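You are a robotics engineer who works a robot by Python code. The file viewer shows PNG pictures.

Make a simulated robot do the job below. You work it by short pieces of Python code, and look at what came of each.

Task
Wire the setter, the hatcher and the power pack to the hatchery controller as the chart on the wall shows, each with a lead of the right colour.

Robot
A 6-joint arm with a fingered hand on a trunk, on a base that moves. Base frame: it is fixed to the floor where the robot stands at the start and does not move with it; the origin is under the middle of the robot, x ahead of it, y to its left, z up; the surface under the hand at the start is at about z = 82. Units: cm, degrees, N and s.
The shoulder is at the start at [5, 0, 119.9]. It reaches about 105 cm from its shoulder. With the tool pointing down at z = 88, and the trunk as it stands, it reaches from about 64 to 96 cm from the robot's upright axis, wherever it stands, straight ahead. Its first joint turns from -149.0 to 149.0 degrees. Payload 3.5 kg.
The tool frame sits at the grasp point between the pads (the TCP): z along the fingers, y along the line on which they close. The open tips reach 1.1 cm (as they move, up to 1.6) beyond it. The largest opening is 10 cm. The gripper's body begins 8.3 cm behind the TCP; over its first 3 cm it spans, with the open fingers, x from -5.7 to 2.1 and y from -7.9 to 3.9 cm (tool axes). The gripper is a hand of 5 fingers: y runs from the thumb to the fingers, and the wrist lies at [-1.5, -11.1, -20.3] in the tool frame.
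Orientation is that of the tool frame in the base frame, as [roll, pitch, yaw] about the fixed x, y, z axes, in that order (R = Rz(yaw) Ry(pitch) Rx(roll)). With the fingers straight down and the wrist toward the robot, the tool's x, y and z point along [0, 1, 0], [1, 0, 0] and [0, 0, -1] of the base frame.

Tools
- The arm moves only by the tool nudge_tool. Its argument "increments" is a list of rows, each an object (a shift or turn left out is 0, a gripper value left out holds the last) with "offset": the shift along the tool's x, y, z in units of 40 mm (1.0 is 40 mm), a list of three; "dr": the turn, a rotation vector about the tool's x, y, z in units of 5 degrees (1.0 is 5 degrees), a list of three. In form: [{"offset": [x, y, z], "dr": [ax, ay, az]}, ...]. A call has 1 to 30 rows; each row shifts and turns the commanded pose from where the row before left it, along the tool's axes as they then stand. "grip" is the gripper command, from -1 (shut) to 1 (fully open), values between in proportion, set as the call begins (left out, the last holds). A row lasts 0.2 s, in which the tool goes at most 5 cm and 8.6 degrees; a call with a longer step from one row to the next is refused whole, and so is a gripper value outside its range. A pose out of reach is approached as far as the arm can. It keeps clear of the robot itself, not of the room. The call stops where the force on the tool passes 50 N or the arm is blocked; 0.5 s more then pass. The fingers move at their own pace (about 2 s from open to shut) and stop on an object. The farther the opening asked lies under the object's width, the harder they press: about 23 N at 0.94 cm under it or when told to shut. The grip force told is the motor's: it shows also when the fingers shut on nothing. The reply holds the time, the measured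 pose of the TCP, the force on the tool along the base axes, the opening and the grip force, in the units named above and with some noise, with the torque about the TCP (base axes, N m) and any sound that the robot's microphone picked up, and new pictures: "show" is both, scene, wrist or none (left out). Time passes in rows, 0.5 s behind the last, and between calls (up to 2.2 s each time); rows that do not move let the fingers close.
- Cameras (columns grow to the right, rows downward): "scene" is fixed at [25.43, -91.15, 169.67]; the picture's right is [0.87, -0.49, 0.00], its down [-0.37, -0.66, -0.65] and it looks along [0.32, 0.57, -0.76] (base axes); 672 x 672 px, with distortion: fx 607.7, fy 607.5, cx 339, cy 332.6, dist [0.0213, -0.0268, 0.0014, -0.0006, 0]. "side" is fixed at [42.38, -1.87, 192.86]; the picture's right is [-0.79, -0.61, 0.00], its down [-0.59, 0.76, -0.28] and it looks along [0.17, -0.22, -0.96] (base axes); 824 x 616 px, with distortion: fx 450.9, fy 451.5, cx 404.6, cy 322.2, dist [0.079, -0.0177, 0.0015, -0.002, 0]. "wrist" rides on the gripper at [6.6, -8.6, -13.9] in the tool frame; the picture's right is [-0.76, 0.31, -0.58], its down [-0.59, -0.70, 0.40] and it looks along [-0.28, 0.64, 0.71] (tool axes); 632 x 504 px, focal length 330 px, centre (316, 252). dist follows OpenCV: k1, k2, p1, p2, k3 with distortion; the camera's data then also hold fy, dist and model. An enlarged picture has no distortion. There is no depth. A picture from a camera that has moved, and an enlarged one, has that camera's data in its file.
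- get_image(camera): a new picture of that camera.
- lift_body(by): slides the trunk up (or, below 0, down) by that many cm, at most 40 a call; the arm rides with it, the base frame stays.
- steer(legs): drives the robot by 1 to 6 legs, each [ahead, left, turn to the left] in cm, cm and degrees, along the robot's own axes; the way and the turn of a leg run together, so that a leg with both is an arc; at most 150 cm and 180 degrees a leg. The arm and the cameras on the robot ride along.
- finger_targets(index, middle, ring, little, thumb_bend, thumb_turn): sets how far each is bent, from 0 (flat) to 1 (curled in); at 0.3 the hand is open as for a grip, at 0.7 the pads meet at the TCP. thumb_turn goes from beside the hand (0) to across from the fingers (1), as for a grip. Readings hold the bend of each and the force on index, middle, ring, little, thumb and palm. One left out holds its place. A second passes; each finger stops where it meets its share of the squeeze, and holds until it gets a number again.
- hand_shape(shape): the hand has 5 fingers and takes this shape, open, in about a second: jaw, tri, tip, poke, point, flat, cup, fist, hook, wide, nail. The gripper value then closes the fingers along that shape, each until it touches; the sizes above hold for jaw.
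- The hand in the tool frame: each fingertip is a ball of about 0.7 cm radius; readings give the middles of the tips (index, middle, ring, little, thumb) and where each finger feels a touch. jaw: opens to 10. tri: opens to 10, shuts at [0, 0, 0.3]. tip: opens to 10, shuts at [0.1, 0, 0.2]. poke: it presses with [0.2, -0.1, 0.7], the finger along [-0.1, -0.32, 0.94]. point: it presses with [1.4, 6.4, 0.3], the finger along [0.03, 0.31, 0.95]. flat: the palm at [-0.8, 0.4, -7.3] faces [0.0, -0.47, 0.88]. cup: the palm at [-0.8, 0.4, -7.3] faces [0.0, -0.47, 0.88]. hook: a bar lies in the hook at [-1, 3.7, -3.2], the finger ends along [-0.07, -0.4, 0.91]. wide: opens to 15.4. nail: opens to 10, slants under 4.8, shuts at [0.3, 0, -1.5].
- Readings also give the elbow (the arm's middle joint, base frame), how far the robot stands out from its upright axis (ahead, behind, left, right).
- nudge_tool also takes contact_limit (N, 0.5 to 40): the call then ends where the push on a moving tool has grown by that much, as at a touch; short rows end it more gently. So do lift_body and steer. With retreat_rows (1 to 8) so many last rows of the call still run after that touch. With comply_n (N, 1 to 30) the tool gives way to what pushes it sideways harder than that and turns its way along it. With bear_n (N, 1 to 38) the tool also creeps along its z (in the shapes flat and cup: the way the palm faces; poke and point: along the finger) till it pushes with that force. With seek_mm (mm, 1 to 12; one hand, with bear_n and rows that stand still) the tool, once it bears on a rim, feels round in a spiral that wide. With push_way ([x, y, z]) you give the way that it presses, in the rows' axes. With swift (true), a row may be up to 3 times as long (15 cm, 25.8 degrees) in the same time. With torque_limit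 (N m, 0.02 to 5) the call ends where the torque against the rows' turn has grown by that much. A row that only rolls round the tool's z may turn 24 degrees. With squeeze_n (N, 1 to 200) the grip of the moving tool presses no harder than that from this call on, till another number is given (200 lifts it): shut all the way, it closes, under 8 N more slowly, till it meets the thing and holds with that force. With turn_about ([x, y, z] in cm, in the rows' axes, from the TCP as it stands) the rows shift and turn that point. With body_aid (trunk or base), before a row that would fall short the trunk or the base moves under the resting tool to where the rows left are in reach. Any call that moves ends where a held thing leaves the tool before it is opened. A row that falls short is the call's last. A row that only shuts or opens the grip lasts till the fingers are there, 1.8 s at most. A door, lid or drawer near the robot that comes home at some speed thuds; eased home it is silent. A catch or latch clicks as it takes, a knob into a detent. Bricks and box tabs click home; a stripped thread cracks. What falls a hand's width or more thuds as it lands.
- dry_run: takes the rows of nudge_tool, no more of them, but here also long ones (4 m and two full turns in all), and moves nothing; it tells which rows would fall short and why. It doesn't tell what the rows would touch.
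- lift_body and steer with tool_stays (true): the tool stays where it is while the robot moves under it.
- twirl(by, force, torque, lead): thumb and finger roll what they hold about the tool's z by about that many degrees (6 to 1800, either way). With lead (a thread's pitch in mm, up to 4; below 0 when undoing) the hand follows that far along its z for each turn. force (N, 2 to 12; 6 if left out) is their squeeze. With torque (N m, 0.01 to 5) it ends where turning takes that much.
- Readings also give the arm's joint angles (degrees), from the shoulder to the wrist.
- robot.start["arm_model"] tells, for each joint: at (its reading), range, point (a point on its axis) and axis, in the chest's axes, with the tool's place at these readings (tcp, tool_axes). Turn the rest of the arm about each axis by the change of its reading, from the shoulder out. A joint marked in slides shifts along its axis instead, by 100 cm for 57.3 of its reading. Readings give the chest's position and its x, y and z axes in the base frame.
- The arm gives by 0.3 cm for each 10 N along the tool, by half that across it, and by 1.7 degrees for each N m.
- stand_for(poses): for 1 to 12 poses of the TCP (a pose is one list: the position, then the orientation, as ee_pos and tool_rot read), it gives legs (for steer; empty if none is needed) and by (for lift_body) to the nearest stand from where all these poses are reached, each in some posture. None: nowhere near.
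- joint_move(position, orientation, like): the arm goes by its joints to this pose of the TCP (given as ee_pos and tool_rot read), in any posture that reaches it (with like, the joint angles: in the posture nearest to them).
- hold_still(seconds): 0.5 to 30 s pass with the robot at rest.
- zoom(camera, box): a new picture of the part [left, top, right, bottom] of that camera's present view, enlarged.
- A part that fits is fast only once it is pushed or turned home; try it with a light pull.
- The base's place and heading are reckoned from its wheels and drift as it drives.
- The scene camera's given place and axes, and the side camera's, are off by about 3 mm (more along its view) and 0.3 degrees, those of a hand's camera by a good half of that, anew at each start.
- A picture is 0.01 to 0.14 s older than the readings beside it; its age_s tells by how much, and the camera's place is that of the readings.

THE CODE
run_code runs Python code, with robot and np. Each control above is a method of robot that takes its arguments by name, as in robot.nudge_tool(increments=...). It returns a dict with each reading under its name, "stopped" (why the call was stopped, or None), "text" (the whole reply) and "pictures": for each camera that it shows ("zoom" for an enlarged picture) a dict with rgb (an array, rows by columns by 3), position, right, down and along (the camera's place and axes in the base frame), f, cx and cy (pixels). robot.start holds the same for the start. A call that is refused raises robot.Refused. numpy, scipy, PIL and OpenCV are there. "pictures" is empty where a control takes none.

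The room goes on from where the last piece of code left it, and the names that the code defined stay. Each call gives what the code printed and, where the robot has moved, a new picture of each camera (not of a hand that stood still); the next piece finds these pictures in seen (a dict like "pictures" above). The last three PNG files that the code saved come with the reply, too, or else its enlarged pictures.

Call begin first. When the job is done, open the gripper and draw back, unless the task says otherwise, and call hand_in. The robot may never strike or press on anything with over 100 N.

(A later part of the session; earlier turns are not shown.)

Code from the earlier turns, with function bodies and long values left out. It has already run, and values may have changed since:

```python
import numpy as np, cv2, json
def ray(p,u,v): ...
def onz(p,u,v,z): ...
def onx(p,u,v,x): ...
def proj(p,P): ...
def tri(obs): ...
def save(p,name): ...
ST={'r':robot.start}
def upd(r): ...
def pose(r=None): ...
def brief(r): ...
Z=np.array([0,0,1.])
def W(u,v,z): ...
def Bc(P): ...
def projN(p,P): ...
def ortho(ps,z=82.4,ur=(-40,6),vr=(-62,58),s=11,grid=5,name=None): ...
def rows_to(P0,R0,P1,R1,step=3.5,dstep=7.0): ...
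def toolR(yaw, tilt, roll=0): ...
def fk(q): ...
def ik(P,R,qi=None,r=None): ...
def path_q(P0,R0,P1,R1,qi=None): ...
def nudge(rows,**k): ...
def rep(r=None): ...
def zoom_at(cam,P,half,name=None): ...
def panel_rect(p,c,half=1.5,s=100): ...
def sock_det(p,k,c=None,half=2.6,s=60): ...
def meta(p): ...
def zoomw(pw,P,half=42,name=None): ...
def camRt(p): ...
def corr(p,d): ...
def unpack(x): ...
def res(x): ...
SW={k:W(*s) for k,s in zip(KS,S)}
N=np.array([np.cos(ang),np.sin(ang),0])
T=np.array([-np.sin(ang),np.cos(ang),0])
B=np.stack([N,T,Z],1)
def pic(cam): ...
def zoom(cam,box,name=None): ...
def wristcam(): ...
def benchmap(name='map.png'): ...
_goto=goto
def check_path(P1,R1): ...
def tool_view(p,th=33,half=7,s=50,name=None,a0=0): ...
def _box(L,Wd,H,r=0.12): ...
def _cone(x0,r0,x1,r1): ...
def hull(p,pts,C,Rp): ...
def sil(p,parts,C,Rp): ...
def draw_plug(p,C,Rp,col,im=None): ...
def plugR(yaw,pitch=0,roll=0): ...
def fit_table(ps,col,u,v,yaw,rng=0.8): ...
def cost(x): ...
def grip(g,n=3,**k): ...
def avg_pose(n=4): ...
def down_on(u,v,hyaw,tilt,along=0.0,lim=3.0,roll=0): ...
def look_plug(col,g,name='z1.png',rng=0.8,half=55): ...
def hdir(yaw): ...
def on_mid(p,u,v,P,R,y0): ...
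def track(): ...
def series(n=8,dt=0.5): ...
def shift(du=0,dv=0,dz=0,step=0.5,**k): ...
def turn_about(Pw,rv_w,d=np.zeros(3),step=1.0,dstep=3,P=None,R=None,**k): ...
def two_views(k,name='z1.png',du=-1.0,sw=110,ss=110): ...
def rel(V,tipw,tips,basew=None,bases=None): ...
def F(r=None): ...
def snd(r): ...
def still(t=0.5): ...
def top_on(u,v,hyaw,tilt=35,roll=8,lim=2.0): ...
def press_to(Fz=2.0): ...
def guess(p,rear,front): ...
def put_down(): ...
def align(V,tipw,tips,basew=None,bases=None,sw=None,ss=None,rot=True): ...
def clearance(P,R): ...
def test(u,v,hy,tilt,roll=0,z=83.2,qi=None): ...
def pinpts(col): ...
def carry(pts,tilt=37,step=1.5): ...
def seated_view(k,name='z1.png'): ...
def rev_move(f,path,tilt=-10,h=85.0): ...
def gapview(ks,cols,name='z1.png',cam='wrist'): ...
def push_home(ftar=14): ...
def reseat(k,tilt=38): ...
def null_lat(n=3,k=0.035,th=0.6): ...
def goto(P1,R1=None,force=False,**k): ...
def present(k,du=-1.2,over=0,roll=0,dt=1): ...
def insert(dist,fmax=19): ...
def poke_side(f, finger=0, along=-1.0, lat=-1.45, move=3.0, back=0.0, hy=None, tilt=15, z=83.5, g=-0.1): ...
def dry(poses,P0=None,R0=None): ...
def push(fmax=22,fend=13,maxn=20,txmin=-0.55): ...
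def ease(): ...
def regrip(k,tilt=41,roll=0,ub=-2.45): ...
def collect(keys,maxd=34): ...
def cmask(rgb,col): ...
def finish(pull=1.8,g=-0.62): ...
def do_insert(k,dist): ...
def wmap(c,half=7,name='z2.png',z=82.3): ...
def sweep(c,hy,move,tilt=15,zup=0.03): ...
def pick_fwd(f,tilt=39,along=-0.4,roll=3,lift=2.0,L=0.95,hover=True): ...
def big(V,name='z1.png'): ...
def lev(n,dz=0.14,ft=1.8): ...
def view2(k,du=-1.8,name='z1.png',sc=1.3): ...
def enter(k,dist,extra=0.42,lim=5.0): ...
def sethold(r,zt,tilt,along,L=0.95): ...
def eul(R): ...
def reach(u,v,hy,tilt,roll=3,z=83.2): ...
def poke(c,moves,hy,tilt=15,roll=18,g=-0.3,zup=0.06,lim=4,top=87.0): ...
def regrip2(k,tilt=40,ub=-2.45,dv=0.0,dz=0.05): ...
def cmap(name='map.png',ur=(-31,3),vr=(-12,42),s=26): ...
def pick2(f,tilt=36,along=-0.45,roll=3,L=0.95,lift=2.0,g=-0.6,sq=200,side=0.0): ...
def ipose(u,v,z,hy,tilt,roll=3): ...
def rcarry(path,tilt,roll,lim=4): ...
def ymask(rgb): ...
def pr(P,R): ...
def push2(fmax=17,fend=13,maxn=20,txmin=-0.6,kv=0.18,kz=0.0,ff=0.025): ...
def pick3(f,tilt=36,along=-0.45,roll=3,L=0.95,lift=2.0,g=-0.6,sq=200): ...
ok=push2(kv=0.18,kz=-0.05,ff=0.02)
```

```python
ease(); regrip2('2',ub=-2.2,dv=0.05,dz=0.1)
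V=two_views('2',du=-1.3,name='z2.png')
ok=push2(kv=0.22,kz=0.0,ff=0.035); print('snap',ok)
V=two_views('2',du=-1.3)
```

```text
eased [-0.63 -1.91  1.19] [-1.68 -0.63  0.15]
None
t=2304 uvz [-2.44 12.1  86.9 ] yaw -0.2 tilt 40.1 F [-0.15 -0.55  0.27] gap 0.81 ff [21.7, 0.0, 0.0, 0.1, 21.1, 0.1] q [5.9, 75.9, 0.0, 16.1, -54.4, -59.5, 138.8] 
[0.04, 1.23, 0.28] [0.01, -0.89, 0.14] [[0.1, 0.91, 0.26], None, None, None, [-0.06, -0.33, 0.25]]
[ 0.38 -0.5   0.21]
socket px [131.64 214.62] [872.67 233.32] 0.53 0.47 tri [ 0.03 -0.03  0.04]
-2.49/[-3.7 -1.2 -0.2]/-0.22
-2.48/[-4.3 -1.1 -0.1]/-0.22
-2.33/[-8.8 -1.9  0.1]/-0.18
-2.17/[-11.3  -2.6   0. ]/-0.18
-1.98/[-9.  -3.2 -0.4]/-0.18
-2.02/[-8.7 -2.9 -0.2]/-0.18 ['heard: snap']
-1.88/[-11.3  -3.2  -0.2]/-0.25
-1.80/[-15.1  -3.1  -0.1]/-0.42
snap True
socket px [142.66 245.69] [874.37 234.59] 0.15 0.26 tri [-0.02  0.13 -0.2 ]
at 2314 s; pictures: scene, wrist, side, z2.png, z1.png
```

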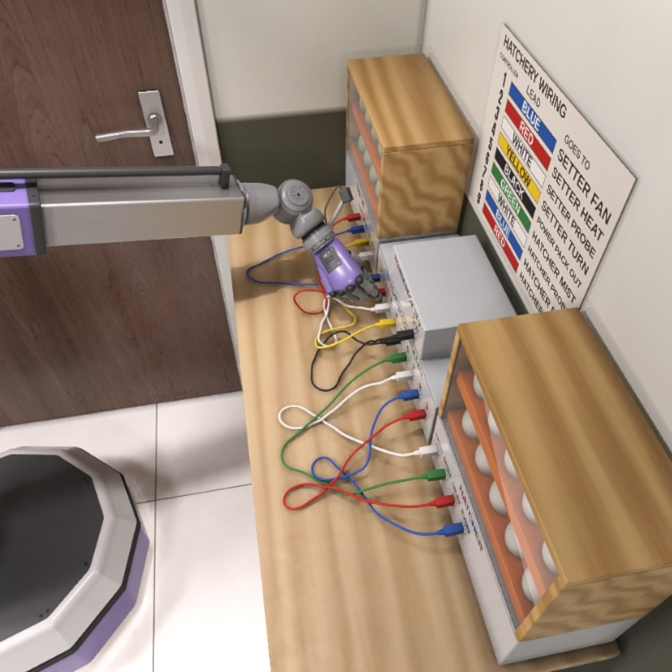

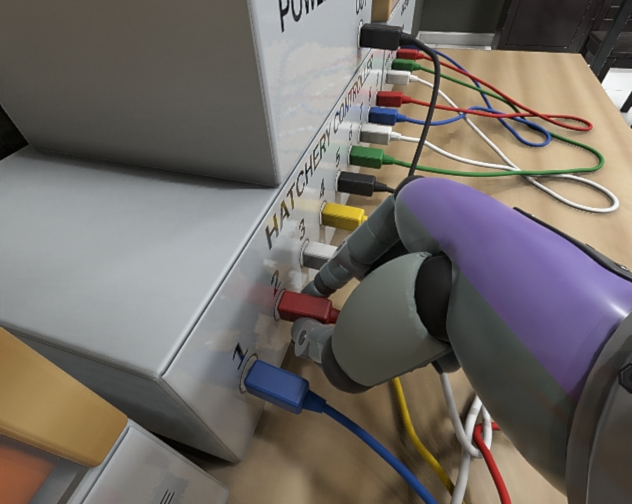

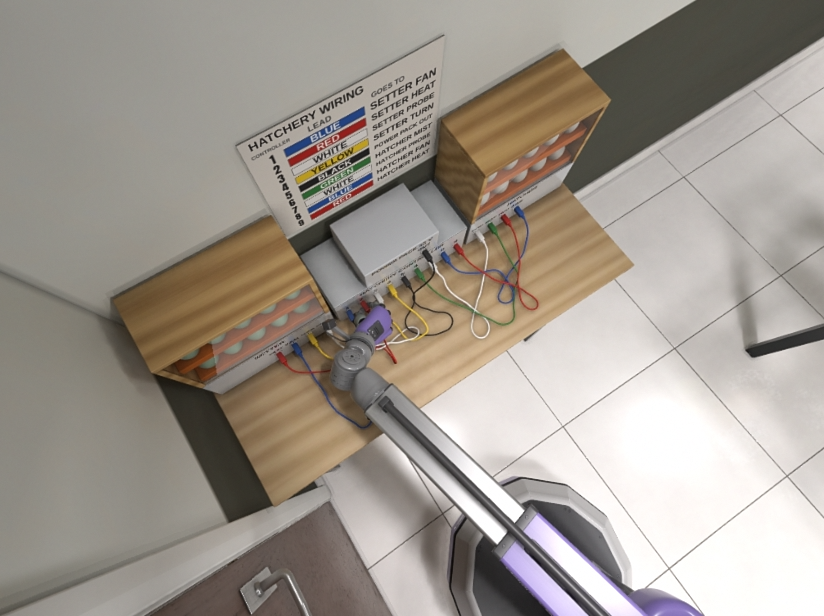

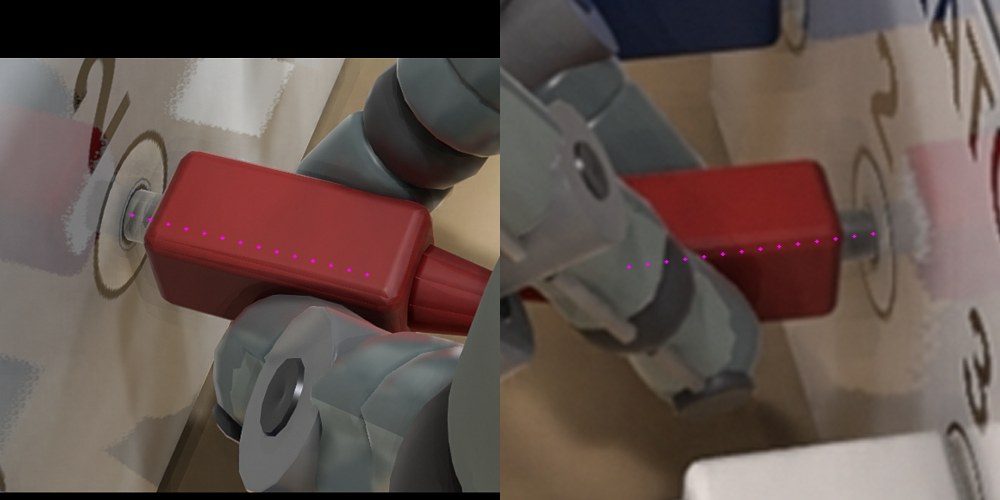

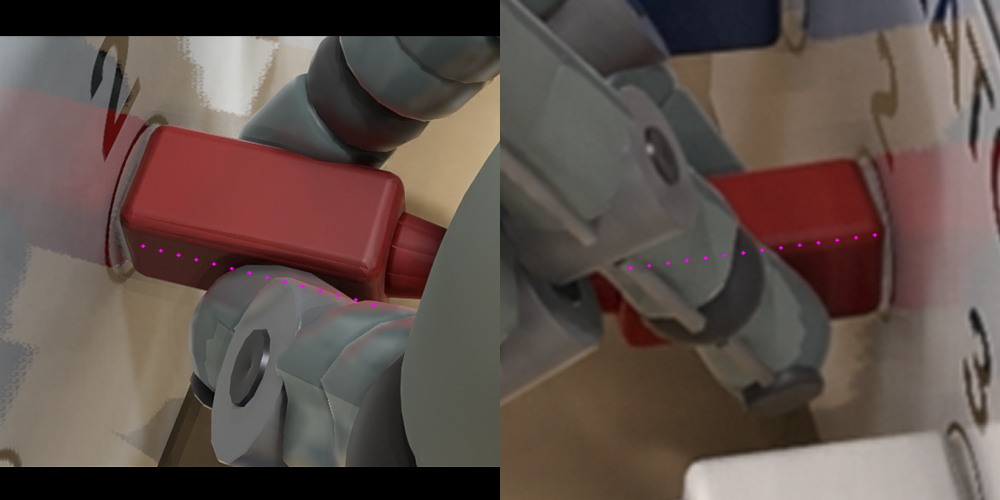

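```python
print(ease.__name__); finish(pull=1.5)
goto(W(-5,10.3,93),toolR(0,33,0),step=1.0); still(0.8)
a=gapview(['1','2','3','4'],['blue','red','white','yellow'],name=None)
b=gapview(['1','2','3','4'],['blue','red','white','yellow'],name=None,cam='scene')
save(np.vstack([a,b]),'z1.png')
```

```text
ease
pull [(-1.81, -8.7), (-1.97, -2.8), (-2.0, 0.2), (-2.0, -0.1), (-1.96, 1.2)]
rest F [ 0.81 -2.74  0.54]
[] [0.1, 0.0, 0.0, 0.0, 3.5, 0.1] 2.38
[0.0, 0.0, 0.0, 0.0, 0.0, 0.1] []
t=2331 uvz [-4.64 12.12 91.34] yaw -0.1 tilt 40.2 F [ 0.25 -0.03 -0.01] gap 2.53 ff [0.1, 0.0, 0.1, 0.1, 0.1, 0.0] q [5.4, 79.0, 0.0, 14.3, -53.0, -61.7, 136.3]
at 2333 s; pictures: scene, wrist, side, z1.png
```

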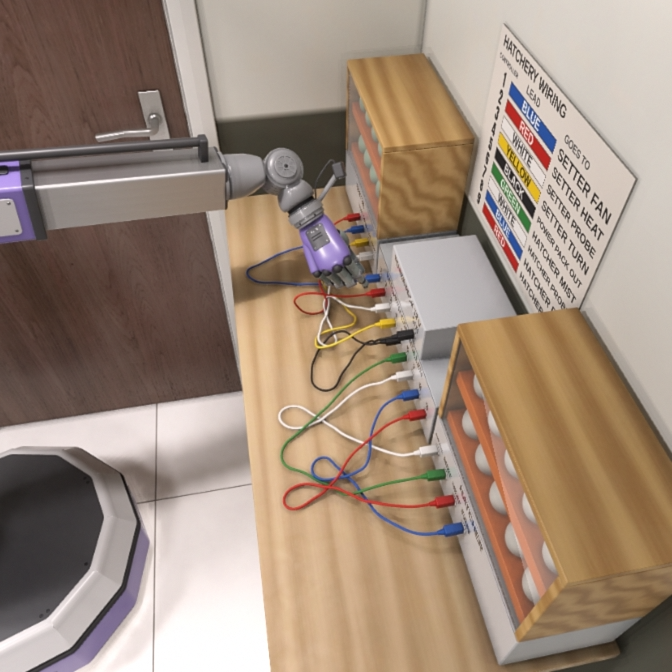

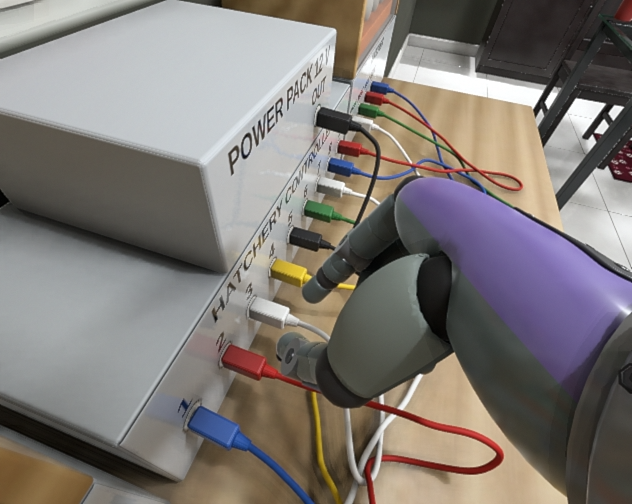

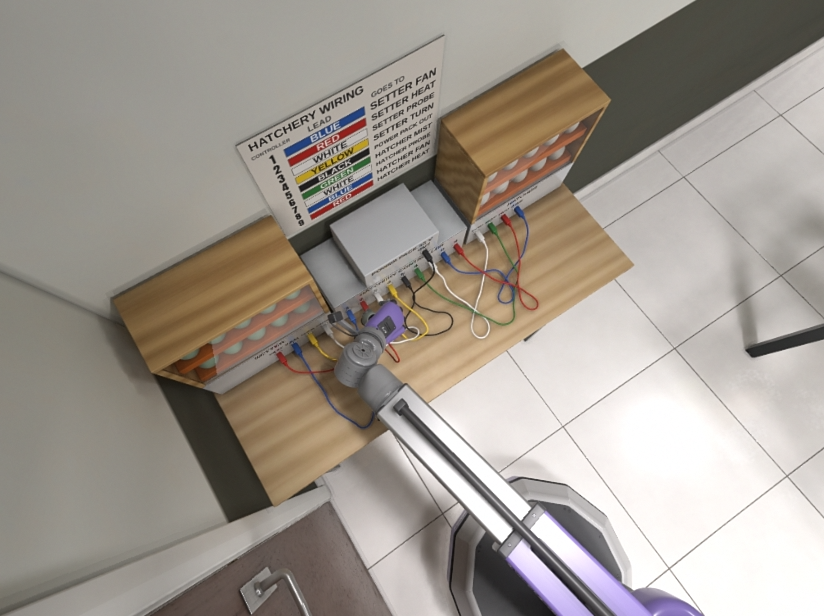

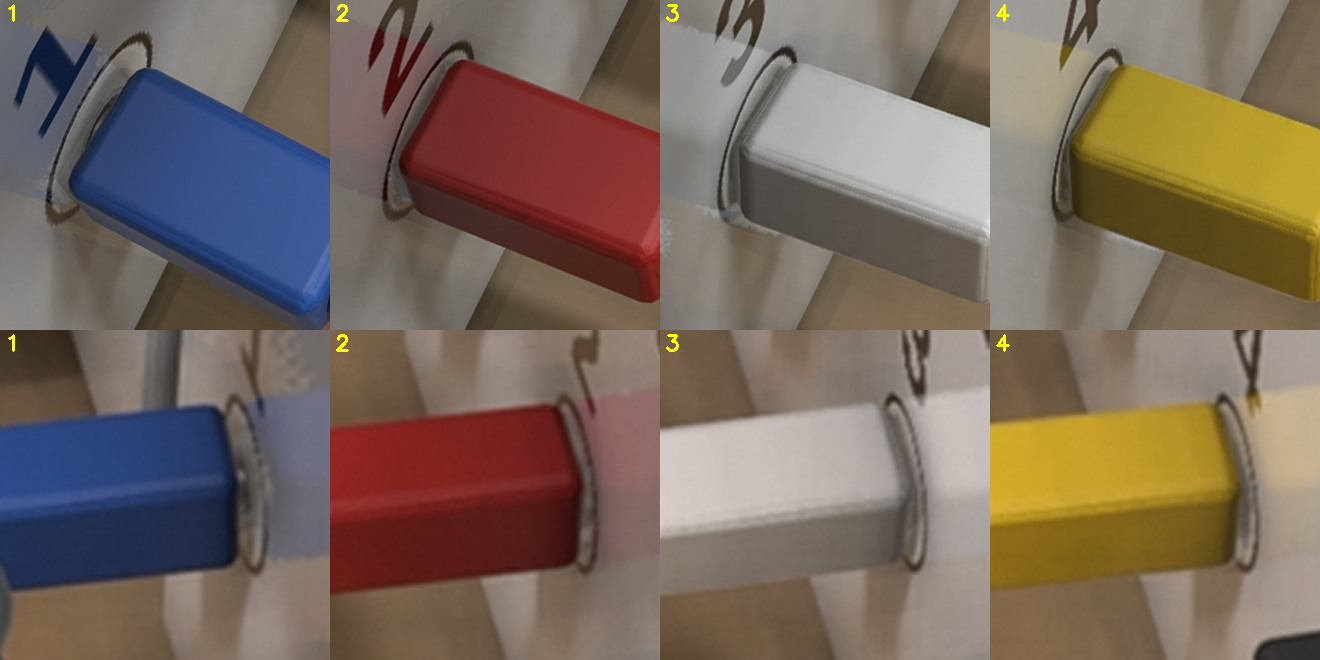

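```python
def reseat(k,ub=-1.95,tilt=40,g=-0.62,dv=0.0):
    R=toolR(0,tilt,0);P=SW[k]+N*ub+T*dv+Z*0.1-R@np.array([0.05,0,0.3])
    cl=clearance(P+N*0.5,R);print(cl);assert cl[1]>0.5
    grip(-0.4,n=3);grip(g,n=4)
    goto(P+Z*4.5-N*2.0,R,step=1.2,fix=1);goto(P+Z*2.0,R,step=0.6,fix=2)
    r=_goto(P,R,step=0.2,contact_limit=3);still();rep()
    print('err',(P-avg_pose(2)[0])@B)
    return r
r=reseat('1')
V=two_views('1',du=-1.3)
```

```text
('thumb', 3.0)
t=2344 uvz [-2.19 15.86 86.98] yaw 0.4 tilt 40.2 F [-0.36  0.08 -0.21] gap 2.03 ff [0.0, 0.0, 0.0, 0.0, 0.0, 0.0] q [3.2, 76.4, 0.0, 16.7, -54.2, -61.4, 139.9] 
err [ 0.01  0.14 -0.08]
socket px [134.21 212.96] [873.23 233.92] 0.33 0.25 tri [ 0.01 -0.05  0.05]
at 2345 s; pictures: scene, wrist, side, z1.png
```

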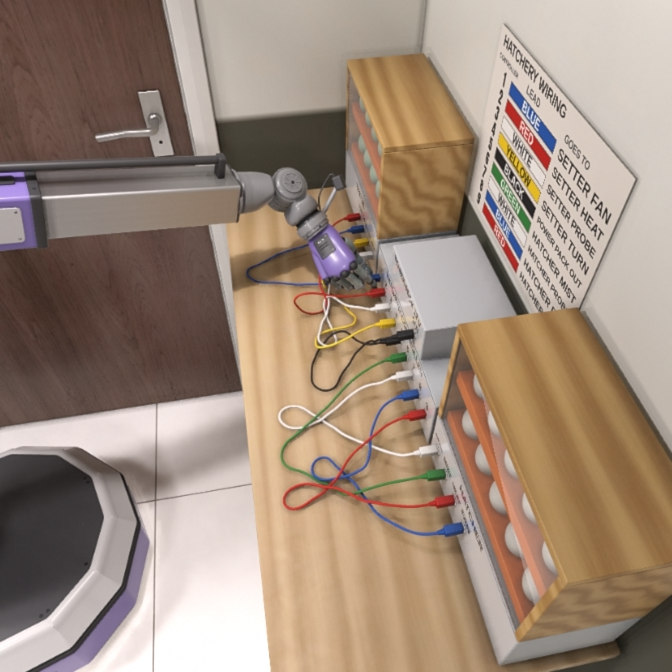

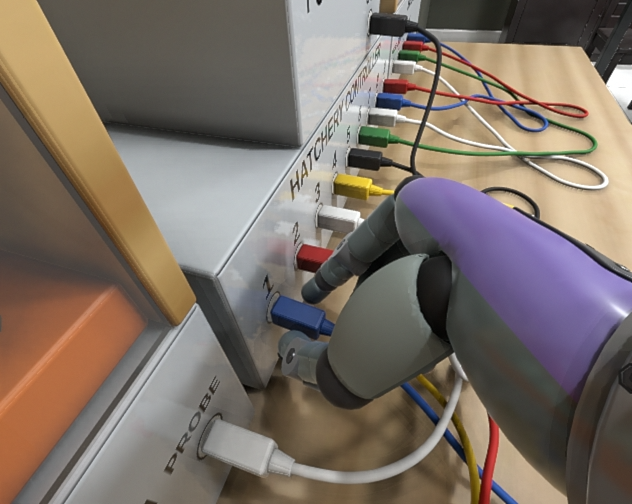

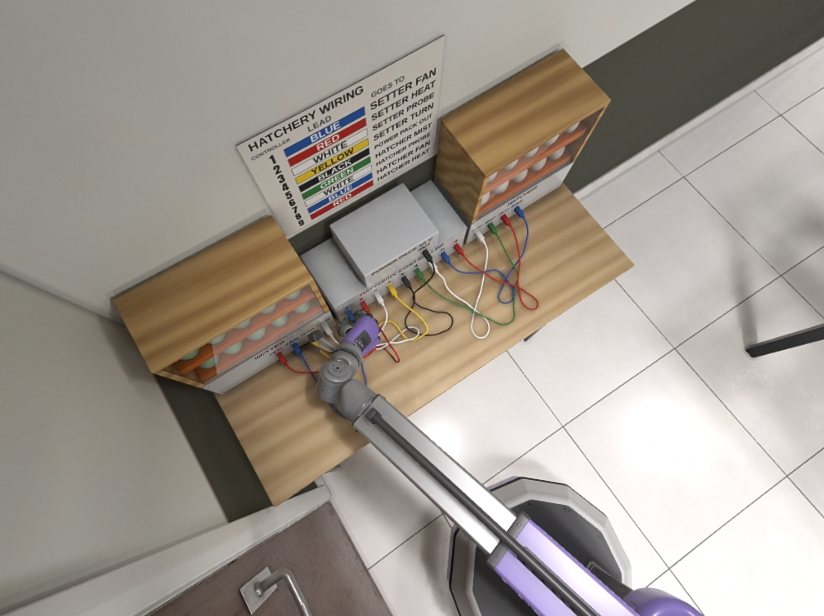

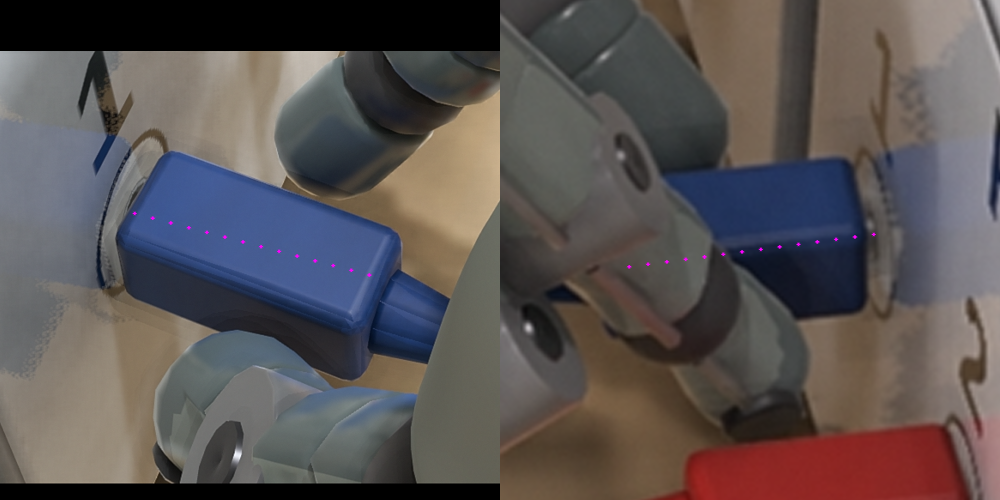

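```python
shift(dz=-0.1,step=0.1)
r=grip(-1,n=8,squeeze_n=200);rep();print(r['fingertips'][0],r['fingertips'][4],snd(r));still();print(F())
log=[]
for i in range(7):
    r=shift(du=0.15,step=0.1);s=snd(r);r=still();s+=snd(r)
    print(Bc(pose()[0]),F(),r['fingertips'][0],r['fingertips'][4],s)
    if F()[0]<-12.5: break
V=two_views('1',du=-1.3)
```

```text
t=2349 uvz [-2.12 15.77 86.91] yaw 0.4 tilt 40.2 F [ 0.12  0.55 -0.07] gap 0.67 ff [20.7, 0.0, 0.0, 0.0, 21.8, 0.0] q [3.2, 76.3, 0.0, 16.7, -54.2, -61.4, 140.0] 
[0.11, 1.23, 0.31] [0.06, -0.92, 0.24] []
[ 0.03  1.23 -0.09]
[-2.07 15.75 86.9 ] [-2.89  0.94 -0.25] [0.11, 1.23, 0.31] [0.06, -0.92, 0.24] []
[-2.   15.87 86.79] [-6.12 -0.01  0.12] [0.11, 1.23, 0.31] [-0.14, -0.92, 0.17] []
[-1.97 15.76 86.96] [-8.5   0.34  0.15] [0.11, 1.23, 0.31] [-0.14, -0.92, 0.17] []
[-1.94 15.94 86.91] [-11.06  -0.35   0.38] [0.06, 1.26, 0.3] [-0.14, -0.92, 0.17] []
[-1.92 15.92 86.92] [-12.2    0.96   0.54] [0.06, 1.26, 0.3] [-0.14, -0.92, 0.17] []
[-1.83 15.99 86.99] [-15.87   0.05  -0.08] [0.06, 1.26, 0.3] [-0.14, -0.92, 0.17] []
socket px [137.26 205.5 ] [873.89 234.17] 0.21 0.26 tri [-0.   -0.11  0.1 ]
at 2356 s; pictures: scene, wrist, side, z1.png
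```

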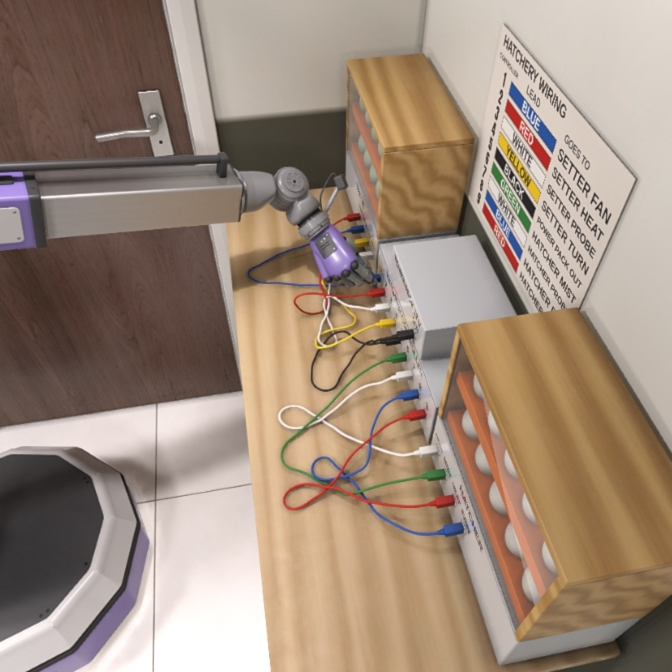

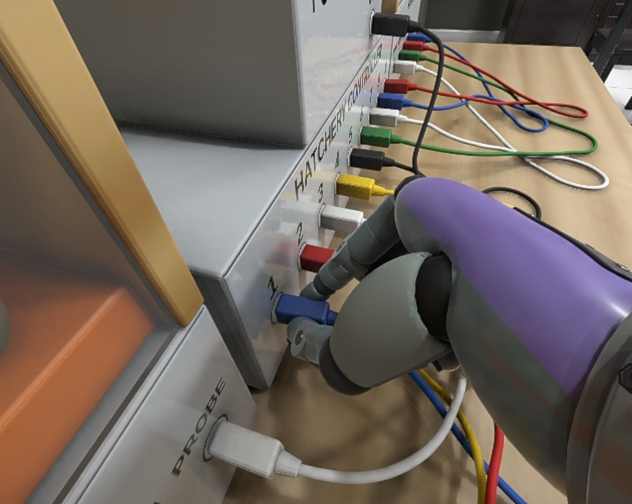

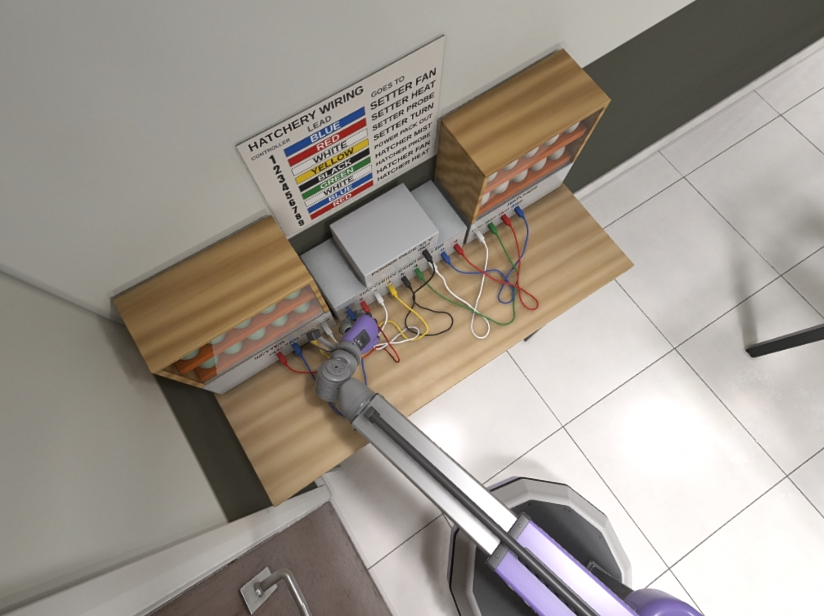

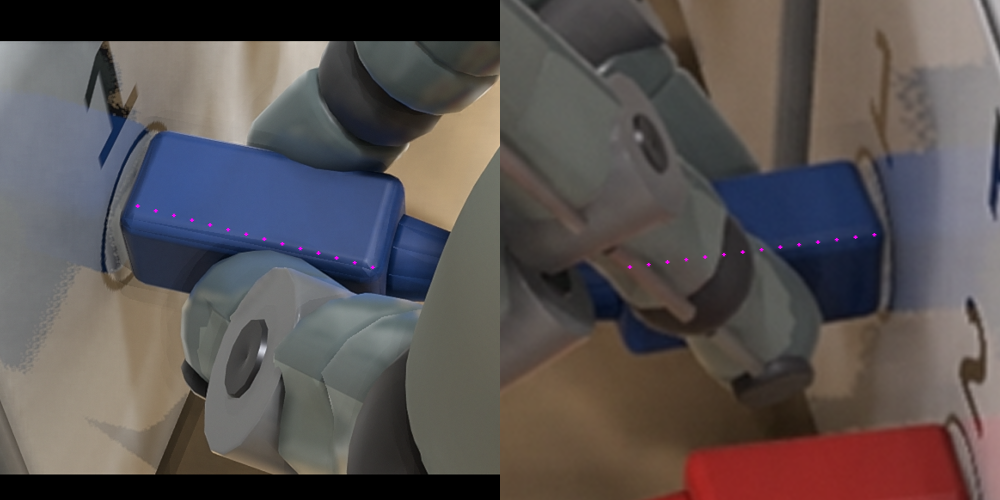

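```python
def finish2(k,pull=2.0,g=-0.66):
    log=[]
    for i in range(16):
        f0=F()[0]
        if f0>pull*0.85: break
        shift(du=-float(np.clip((pull-f0)/30,0.04,0.35)),step=0.15);r=still();log.append((round(float(Bc(pose()[0])[0]),2),round(float(F()[0]),1),snd(r)))
    print('pull',log)
    two_views(k,du=-1.3,name='z2.png')
    for i in range(6):
        if F()[0]<-7: break
        r=shift(du=0.15,step=0.1);s=snd(r);r=still();print(F(),s+snd(r))
    ease()
    r=grip(g,n=5);print(snd(r),r['finger forces'],r['finger_gap'])
    r=shift(du=-0.3,dz=1.8,step=0.4);print(r['finger forces'],snd(r));shift(du=-2.5,dz=3.0,step=1.0);grip(-0.2,n=2);grip(-0.58);rep()
finish2('1')
goto(W(-5,10.3,93),toolR(0,33,0),step=1.0); still(0.8)
a=gapview(['1','2','3','4'],['blue','red','white','yellow'],name=None)
b=gapview(['1','2','3','4'],['blue','red','white','yellow'],name=None,cam='scene')
save(np.vstack([a,b]),'z1.png')
```

```text
pull [(-1.99, -11.2, []), (-2.12, -5.1, []), (-2.17, -1.5, []), (-2.18, 1.1, []), (-2.18, 1.9, [])]
socket px [135.97 266.26] [873.39 234.29] 0.14 0.25 tri [ 0.02  0.32 -0.37]
[2.58 1.14 1.18] []
[-2.06  1.32 -0.05] []
[-4.22  1.86 -0.22] []
[-6.48  2.63  0.11] []
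[-9.48  2.53  0.21] []
eased [1.26 0.39 1.08] [ 1.31  0.23 -0.04]
[] [0.1, 0.0, 0.0, 0.1, 0.0, 0.0] 1.7
[0.0, 0.1, 0.0, 0.0, 0.0, 0.1] []
t=2380 uvz [-4.94 15.89 91.9 ] yaw 0.3 tilt 40.0 F [ 0.14 -0.22  0.05] gap 2.33 ff [0.0, 0.1, 0.0, 0.0, 0.1, 0.1] q [2.5, 79.5, 0.0, 14.6, -52.9, -63.9, 137.5]
at 2382 s; pictures: scene, wrist, side, z2.png, z1.png
```

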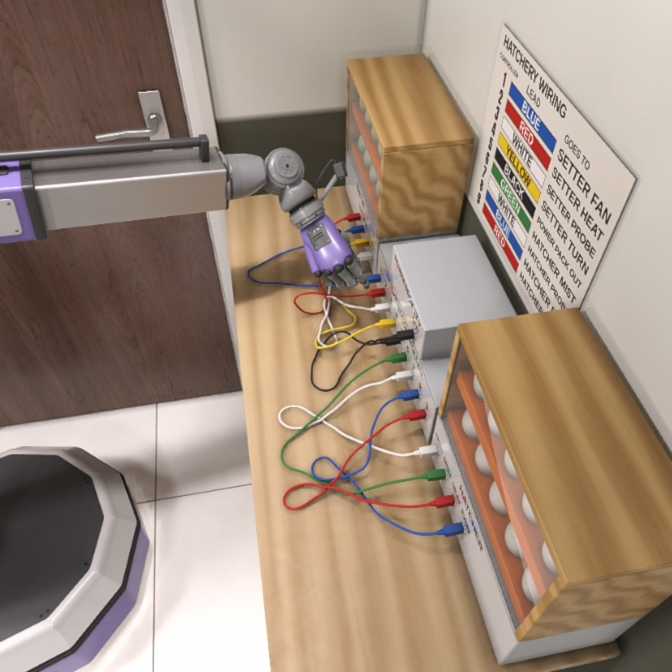

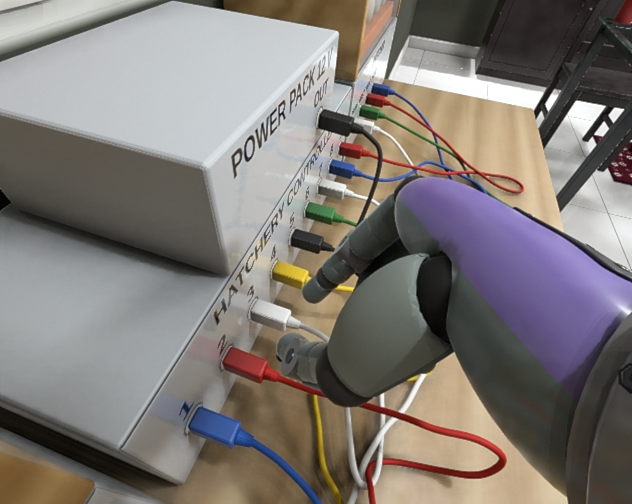

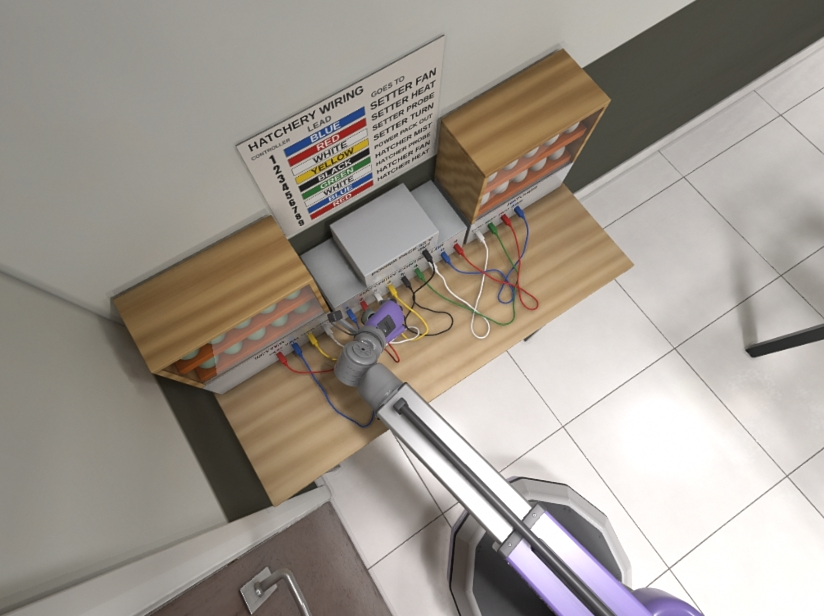

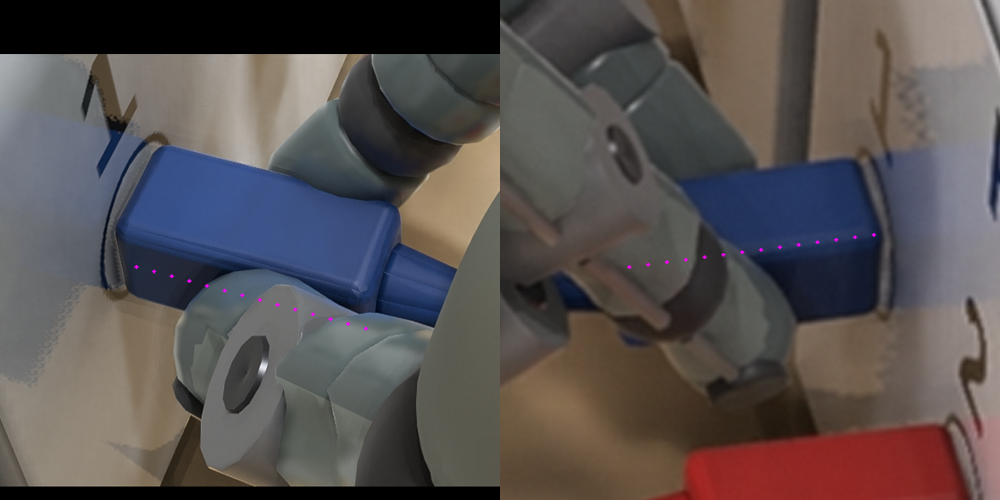

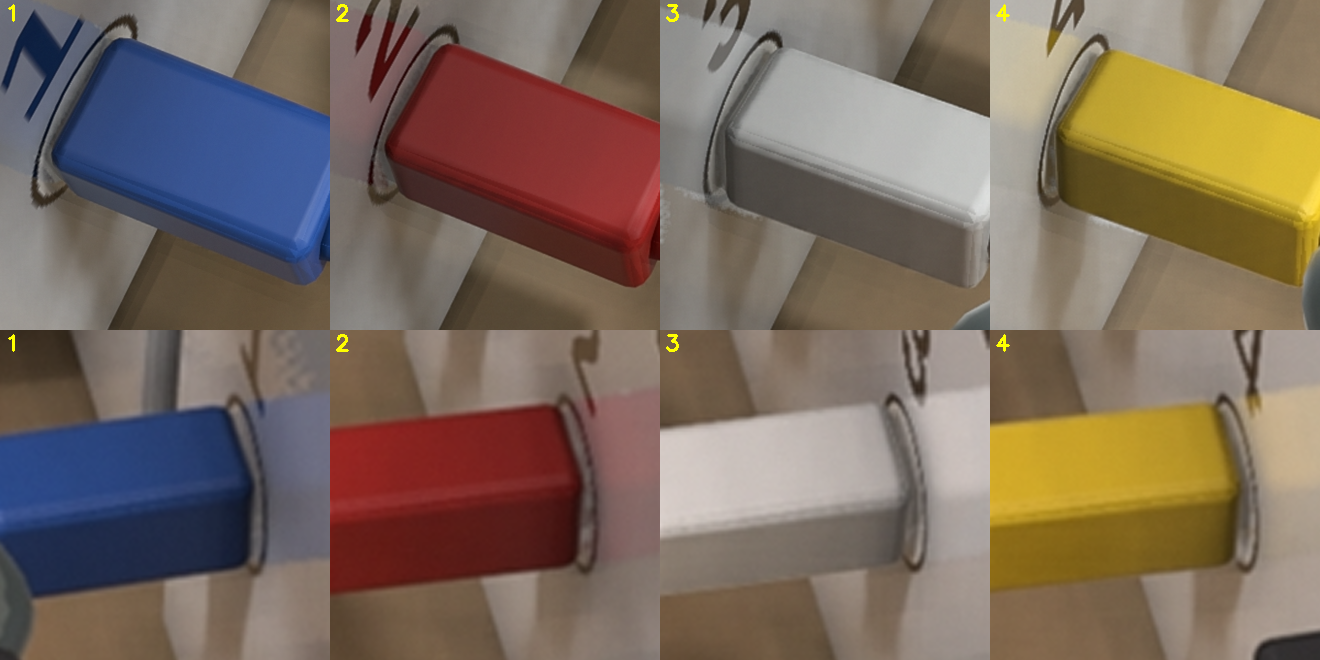

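```python
goto(W(-9,10.3,97),toolR(0,33,0),step=1.5)
P,R=W(-5.5,26,93.5),toolR(0,33,0)
print(clearance(P,R),dry([(W(-9,26,97),R),(P,R)]))
goto(W(-9,26,97),R,step=2.5); goto(P,R,step=1.0,contact_limit=5); still(0.8)
ks=['s_heat','s_fan','s_turn','s_probe']
a=gapview(ks,ks,name=None)
goto(W(-16,26,99),R,step=2.0); still(0.5)
b=gapview(ks,ks,name=None,cam='scene')
save(np.vstack([a,b]),'z1.png')
c=gapview(['5','6','7'],'abc',name=None,cam='scene');d=gapview(['8','9','out'],'abc',name=None,cam='scene')
save(np.vstack([c,d]),'z2.png')
ks=['h_probe','h_mist','h_heat','h_fan']
save(gapview(ks,ks,name=None,cam='scene'),'z3.png')
```

```text
('cam', 5.6) ok
at 2391 s; pictures: scene, wrist, side, z1.png, z2.png, z3.png
```

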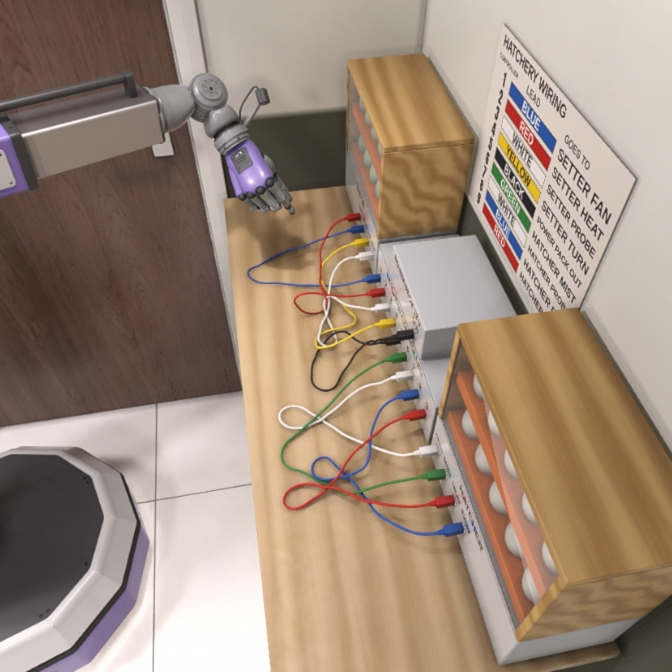

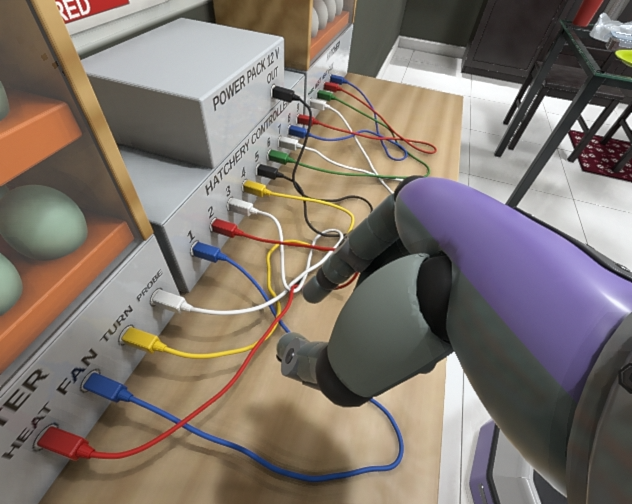

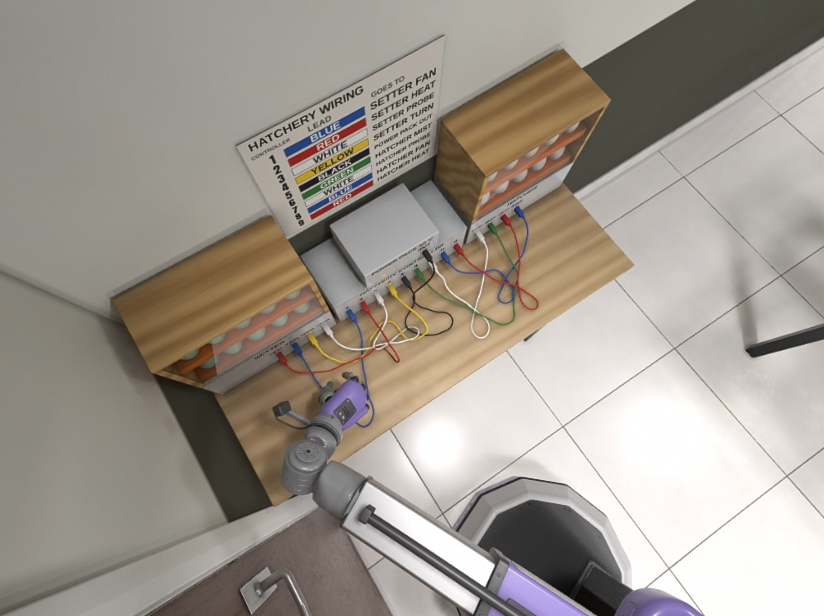

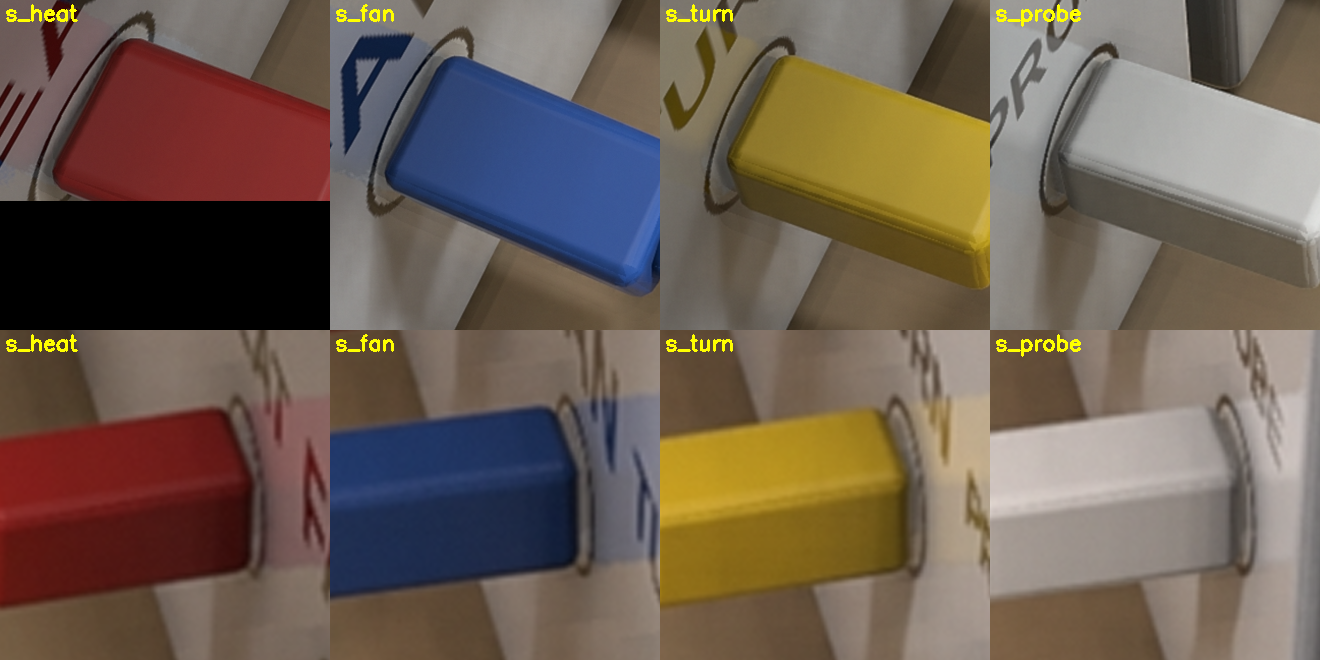

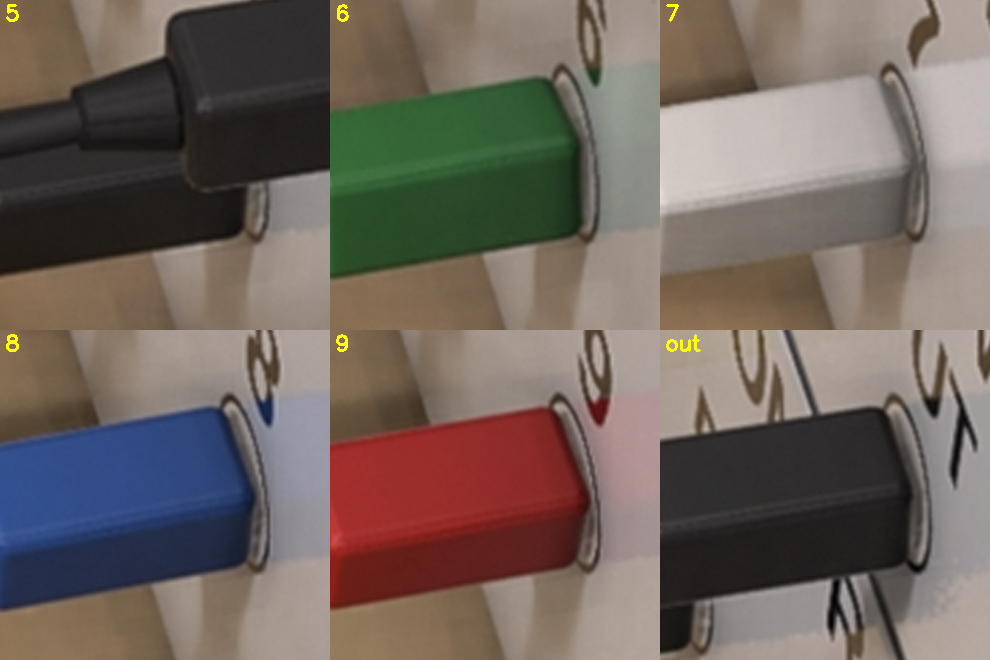

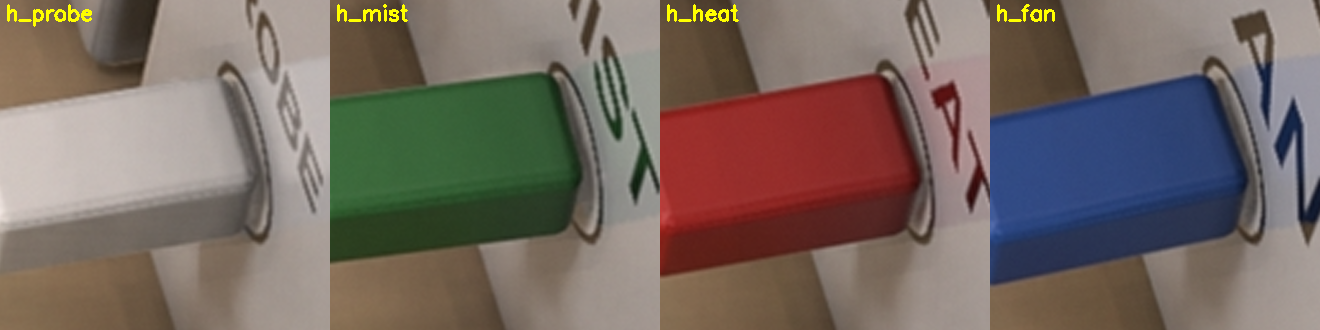

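```python
P,R=W(-3.6,24.0,95.0),toolR(0,30,0)
print(clearance(P,R),Bc(P+R@np.array([6.6,-8.6,-13.9])))
P2,R2=W(-3.6,-31,95.0),toolR(0,30,0)
print(clearance(P2,R2),dry([(W(-12,24,99),R),(W(-12,-31,102),R2),(P2,R2)]))
goto(W(-8,24,97),R,step=2.0); goto(P,R,step=0.8,contact_limit=4); still(0.8)
ks=['s_fan','s_turn','s_probe','1']
a=gapview(ks,ks,name=None)
goto(W(-15,24,102),R,step=2.0); goto(W(-15,-31,102),R2,step=3.5); goto(W(-8,-31,97),R2,step=2.0); goto(P2,R2,step=0.8,contact_limit=4); still(0.8)
ks=['h_probe','h_mist','h_heat','h_fan']
b=gapview(ks,ks,name=None)
save(np.vstack([a,b]),'z1.png'); rep()
```

```text
('cam', 2.8) [ -4.83  32.6  110.34]
('cam', 2.8) ok
t=2406 uvz [ -3.68 -30.9   95.05] yaw 0.3 tilt 30.3 F [ 0.18  0.1  -0.44] gap 2.4 ff [0.0, 0.1, 0.1, 0.2, 0.0, 0.0] q [38.5, 84.2, 0.0, 17.6, -34.0, -49.1, 94.5]
at 2407 s; pictures: scene, wrist, side, z1.png
```

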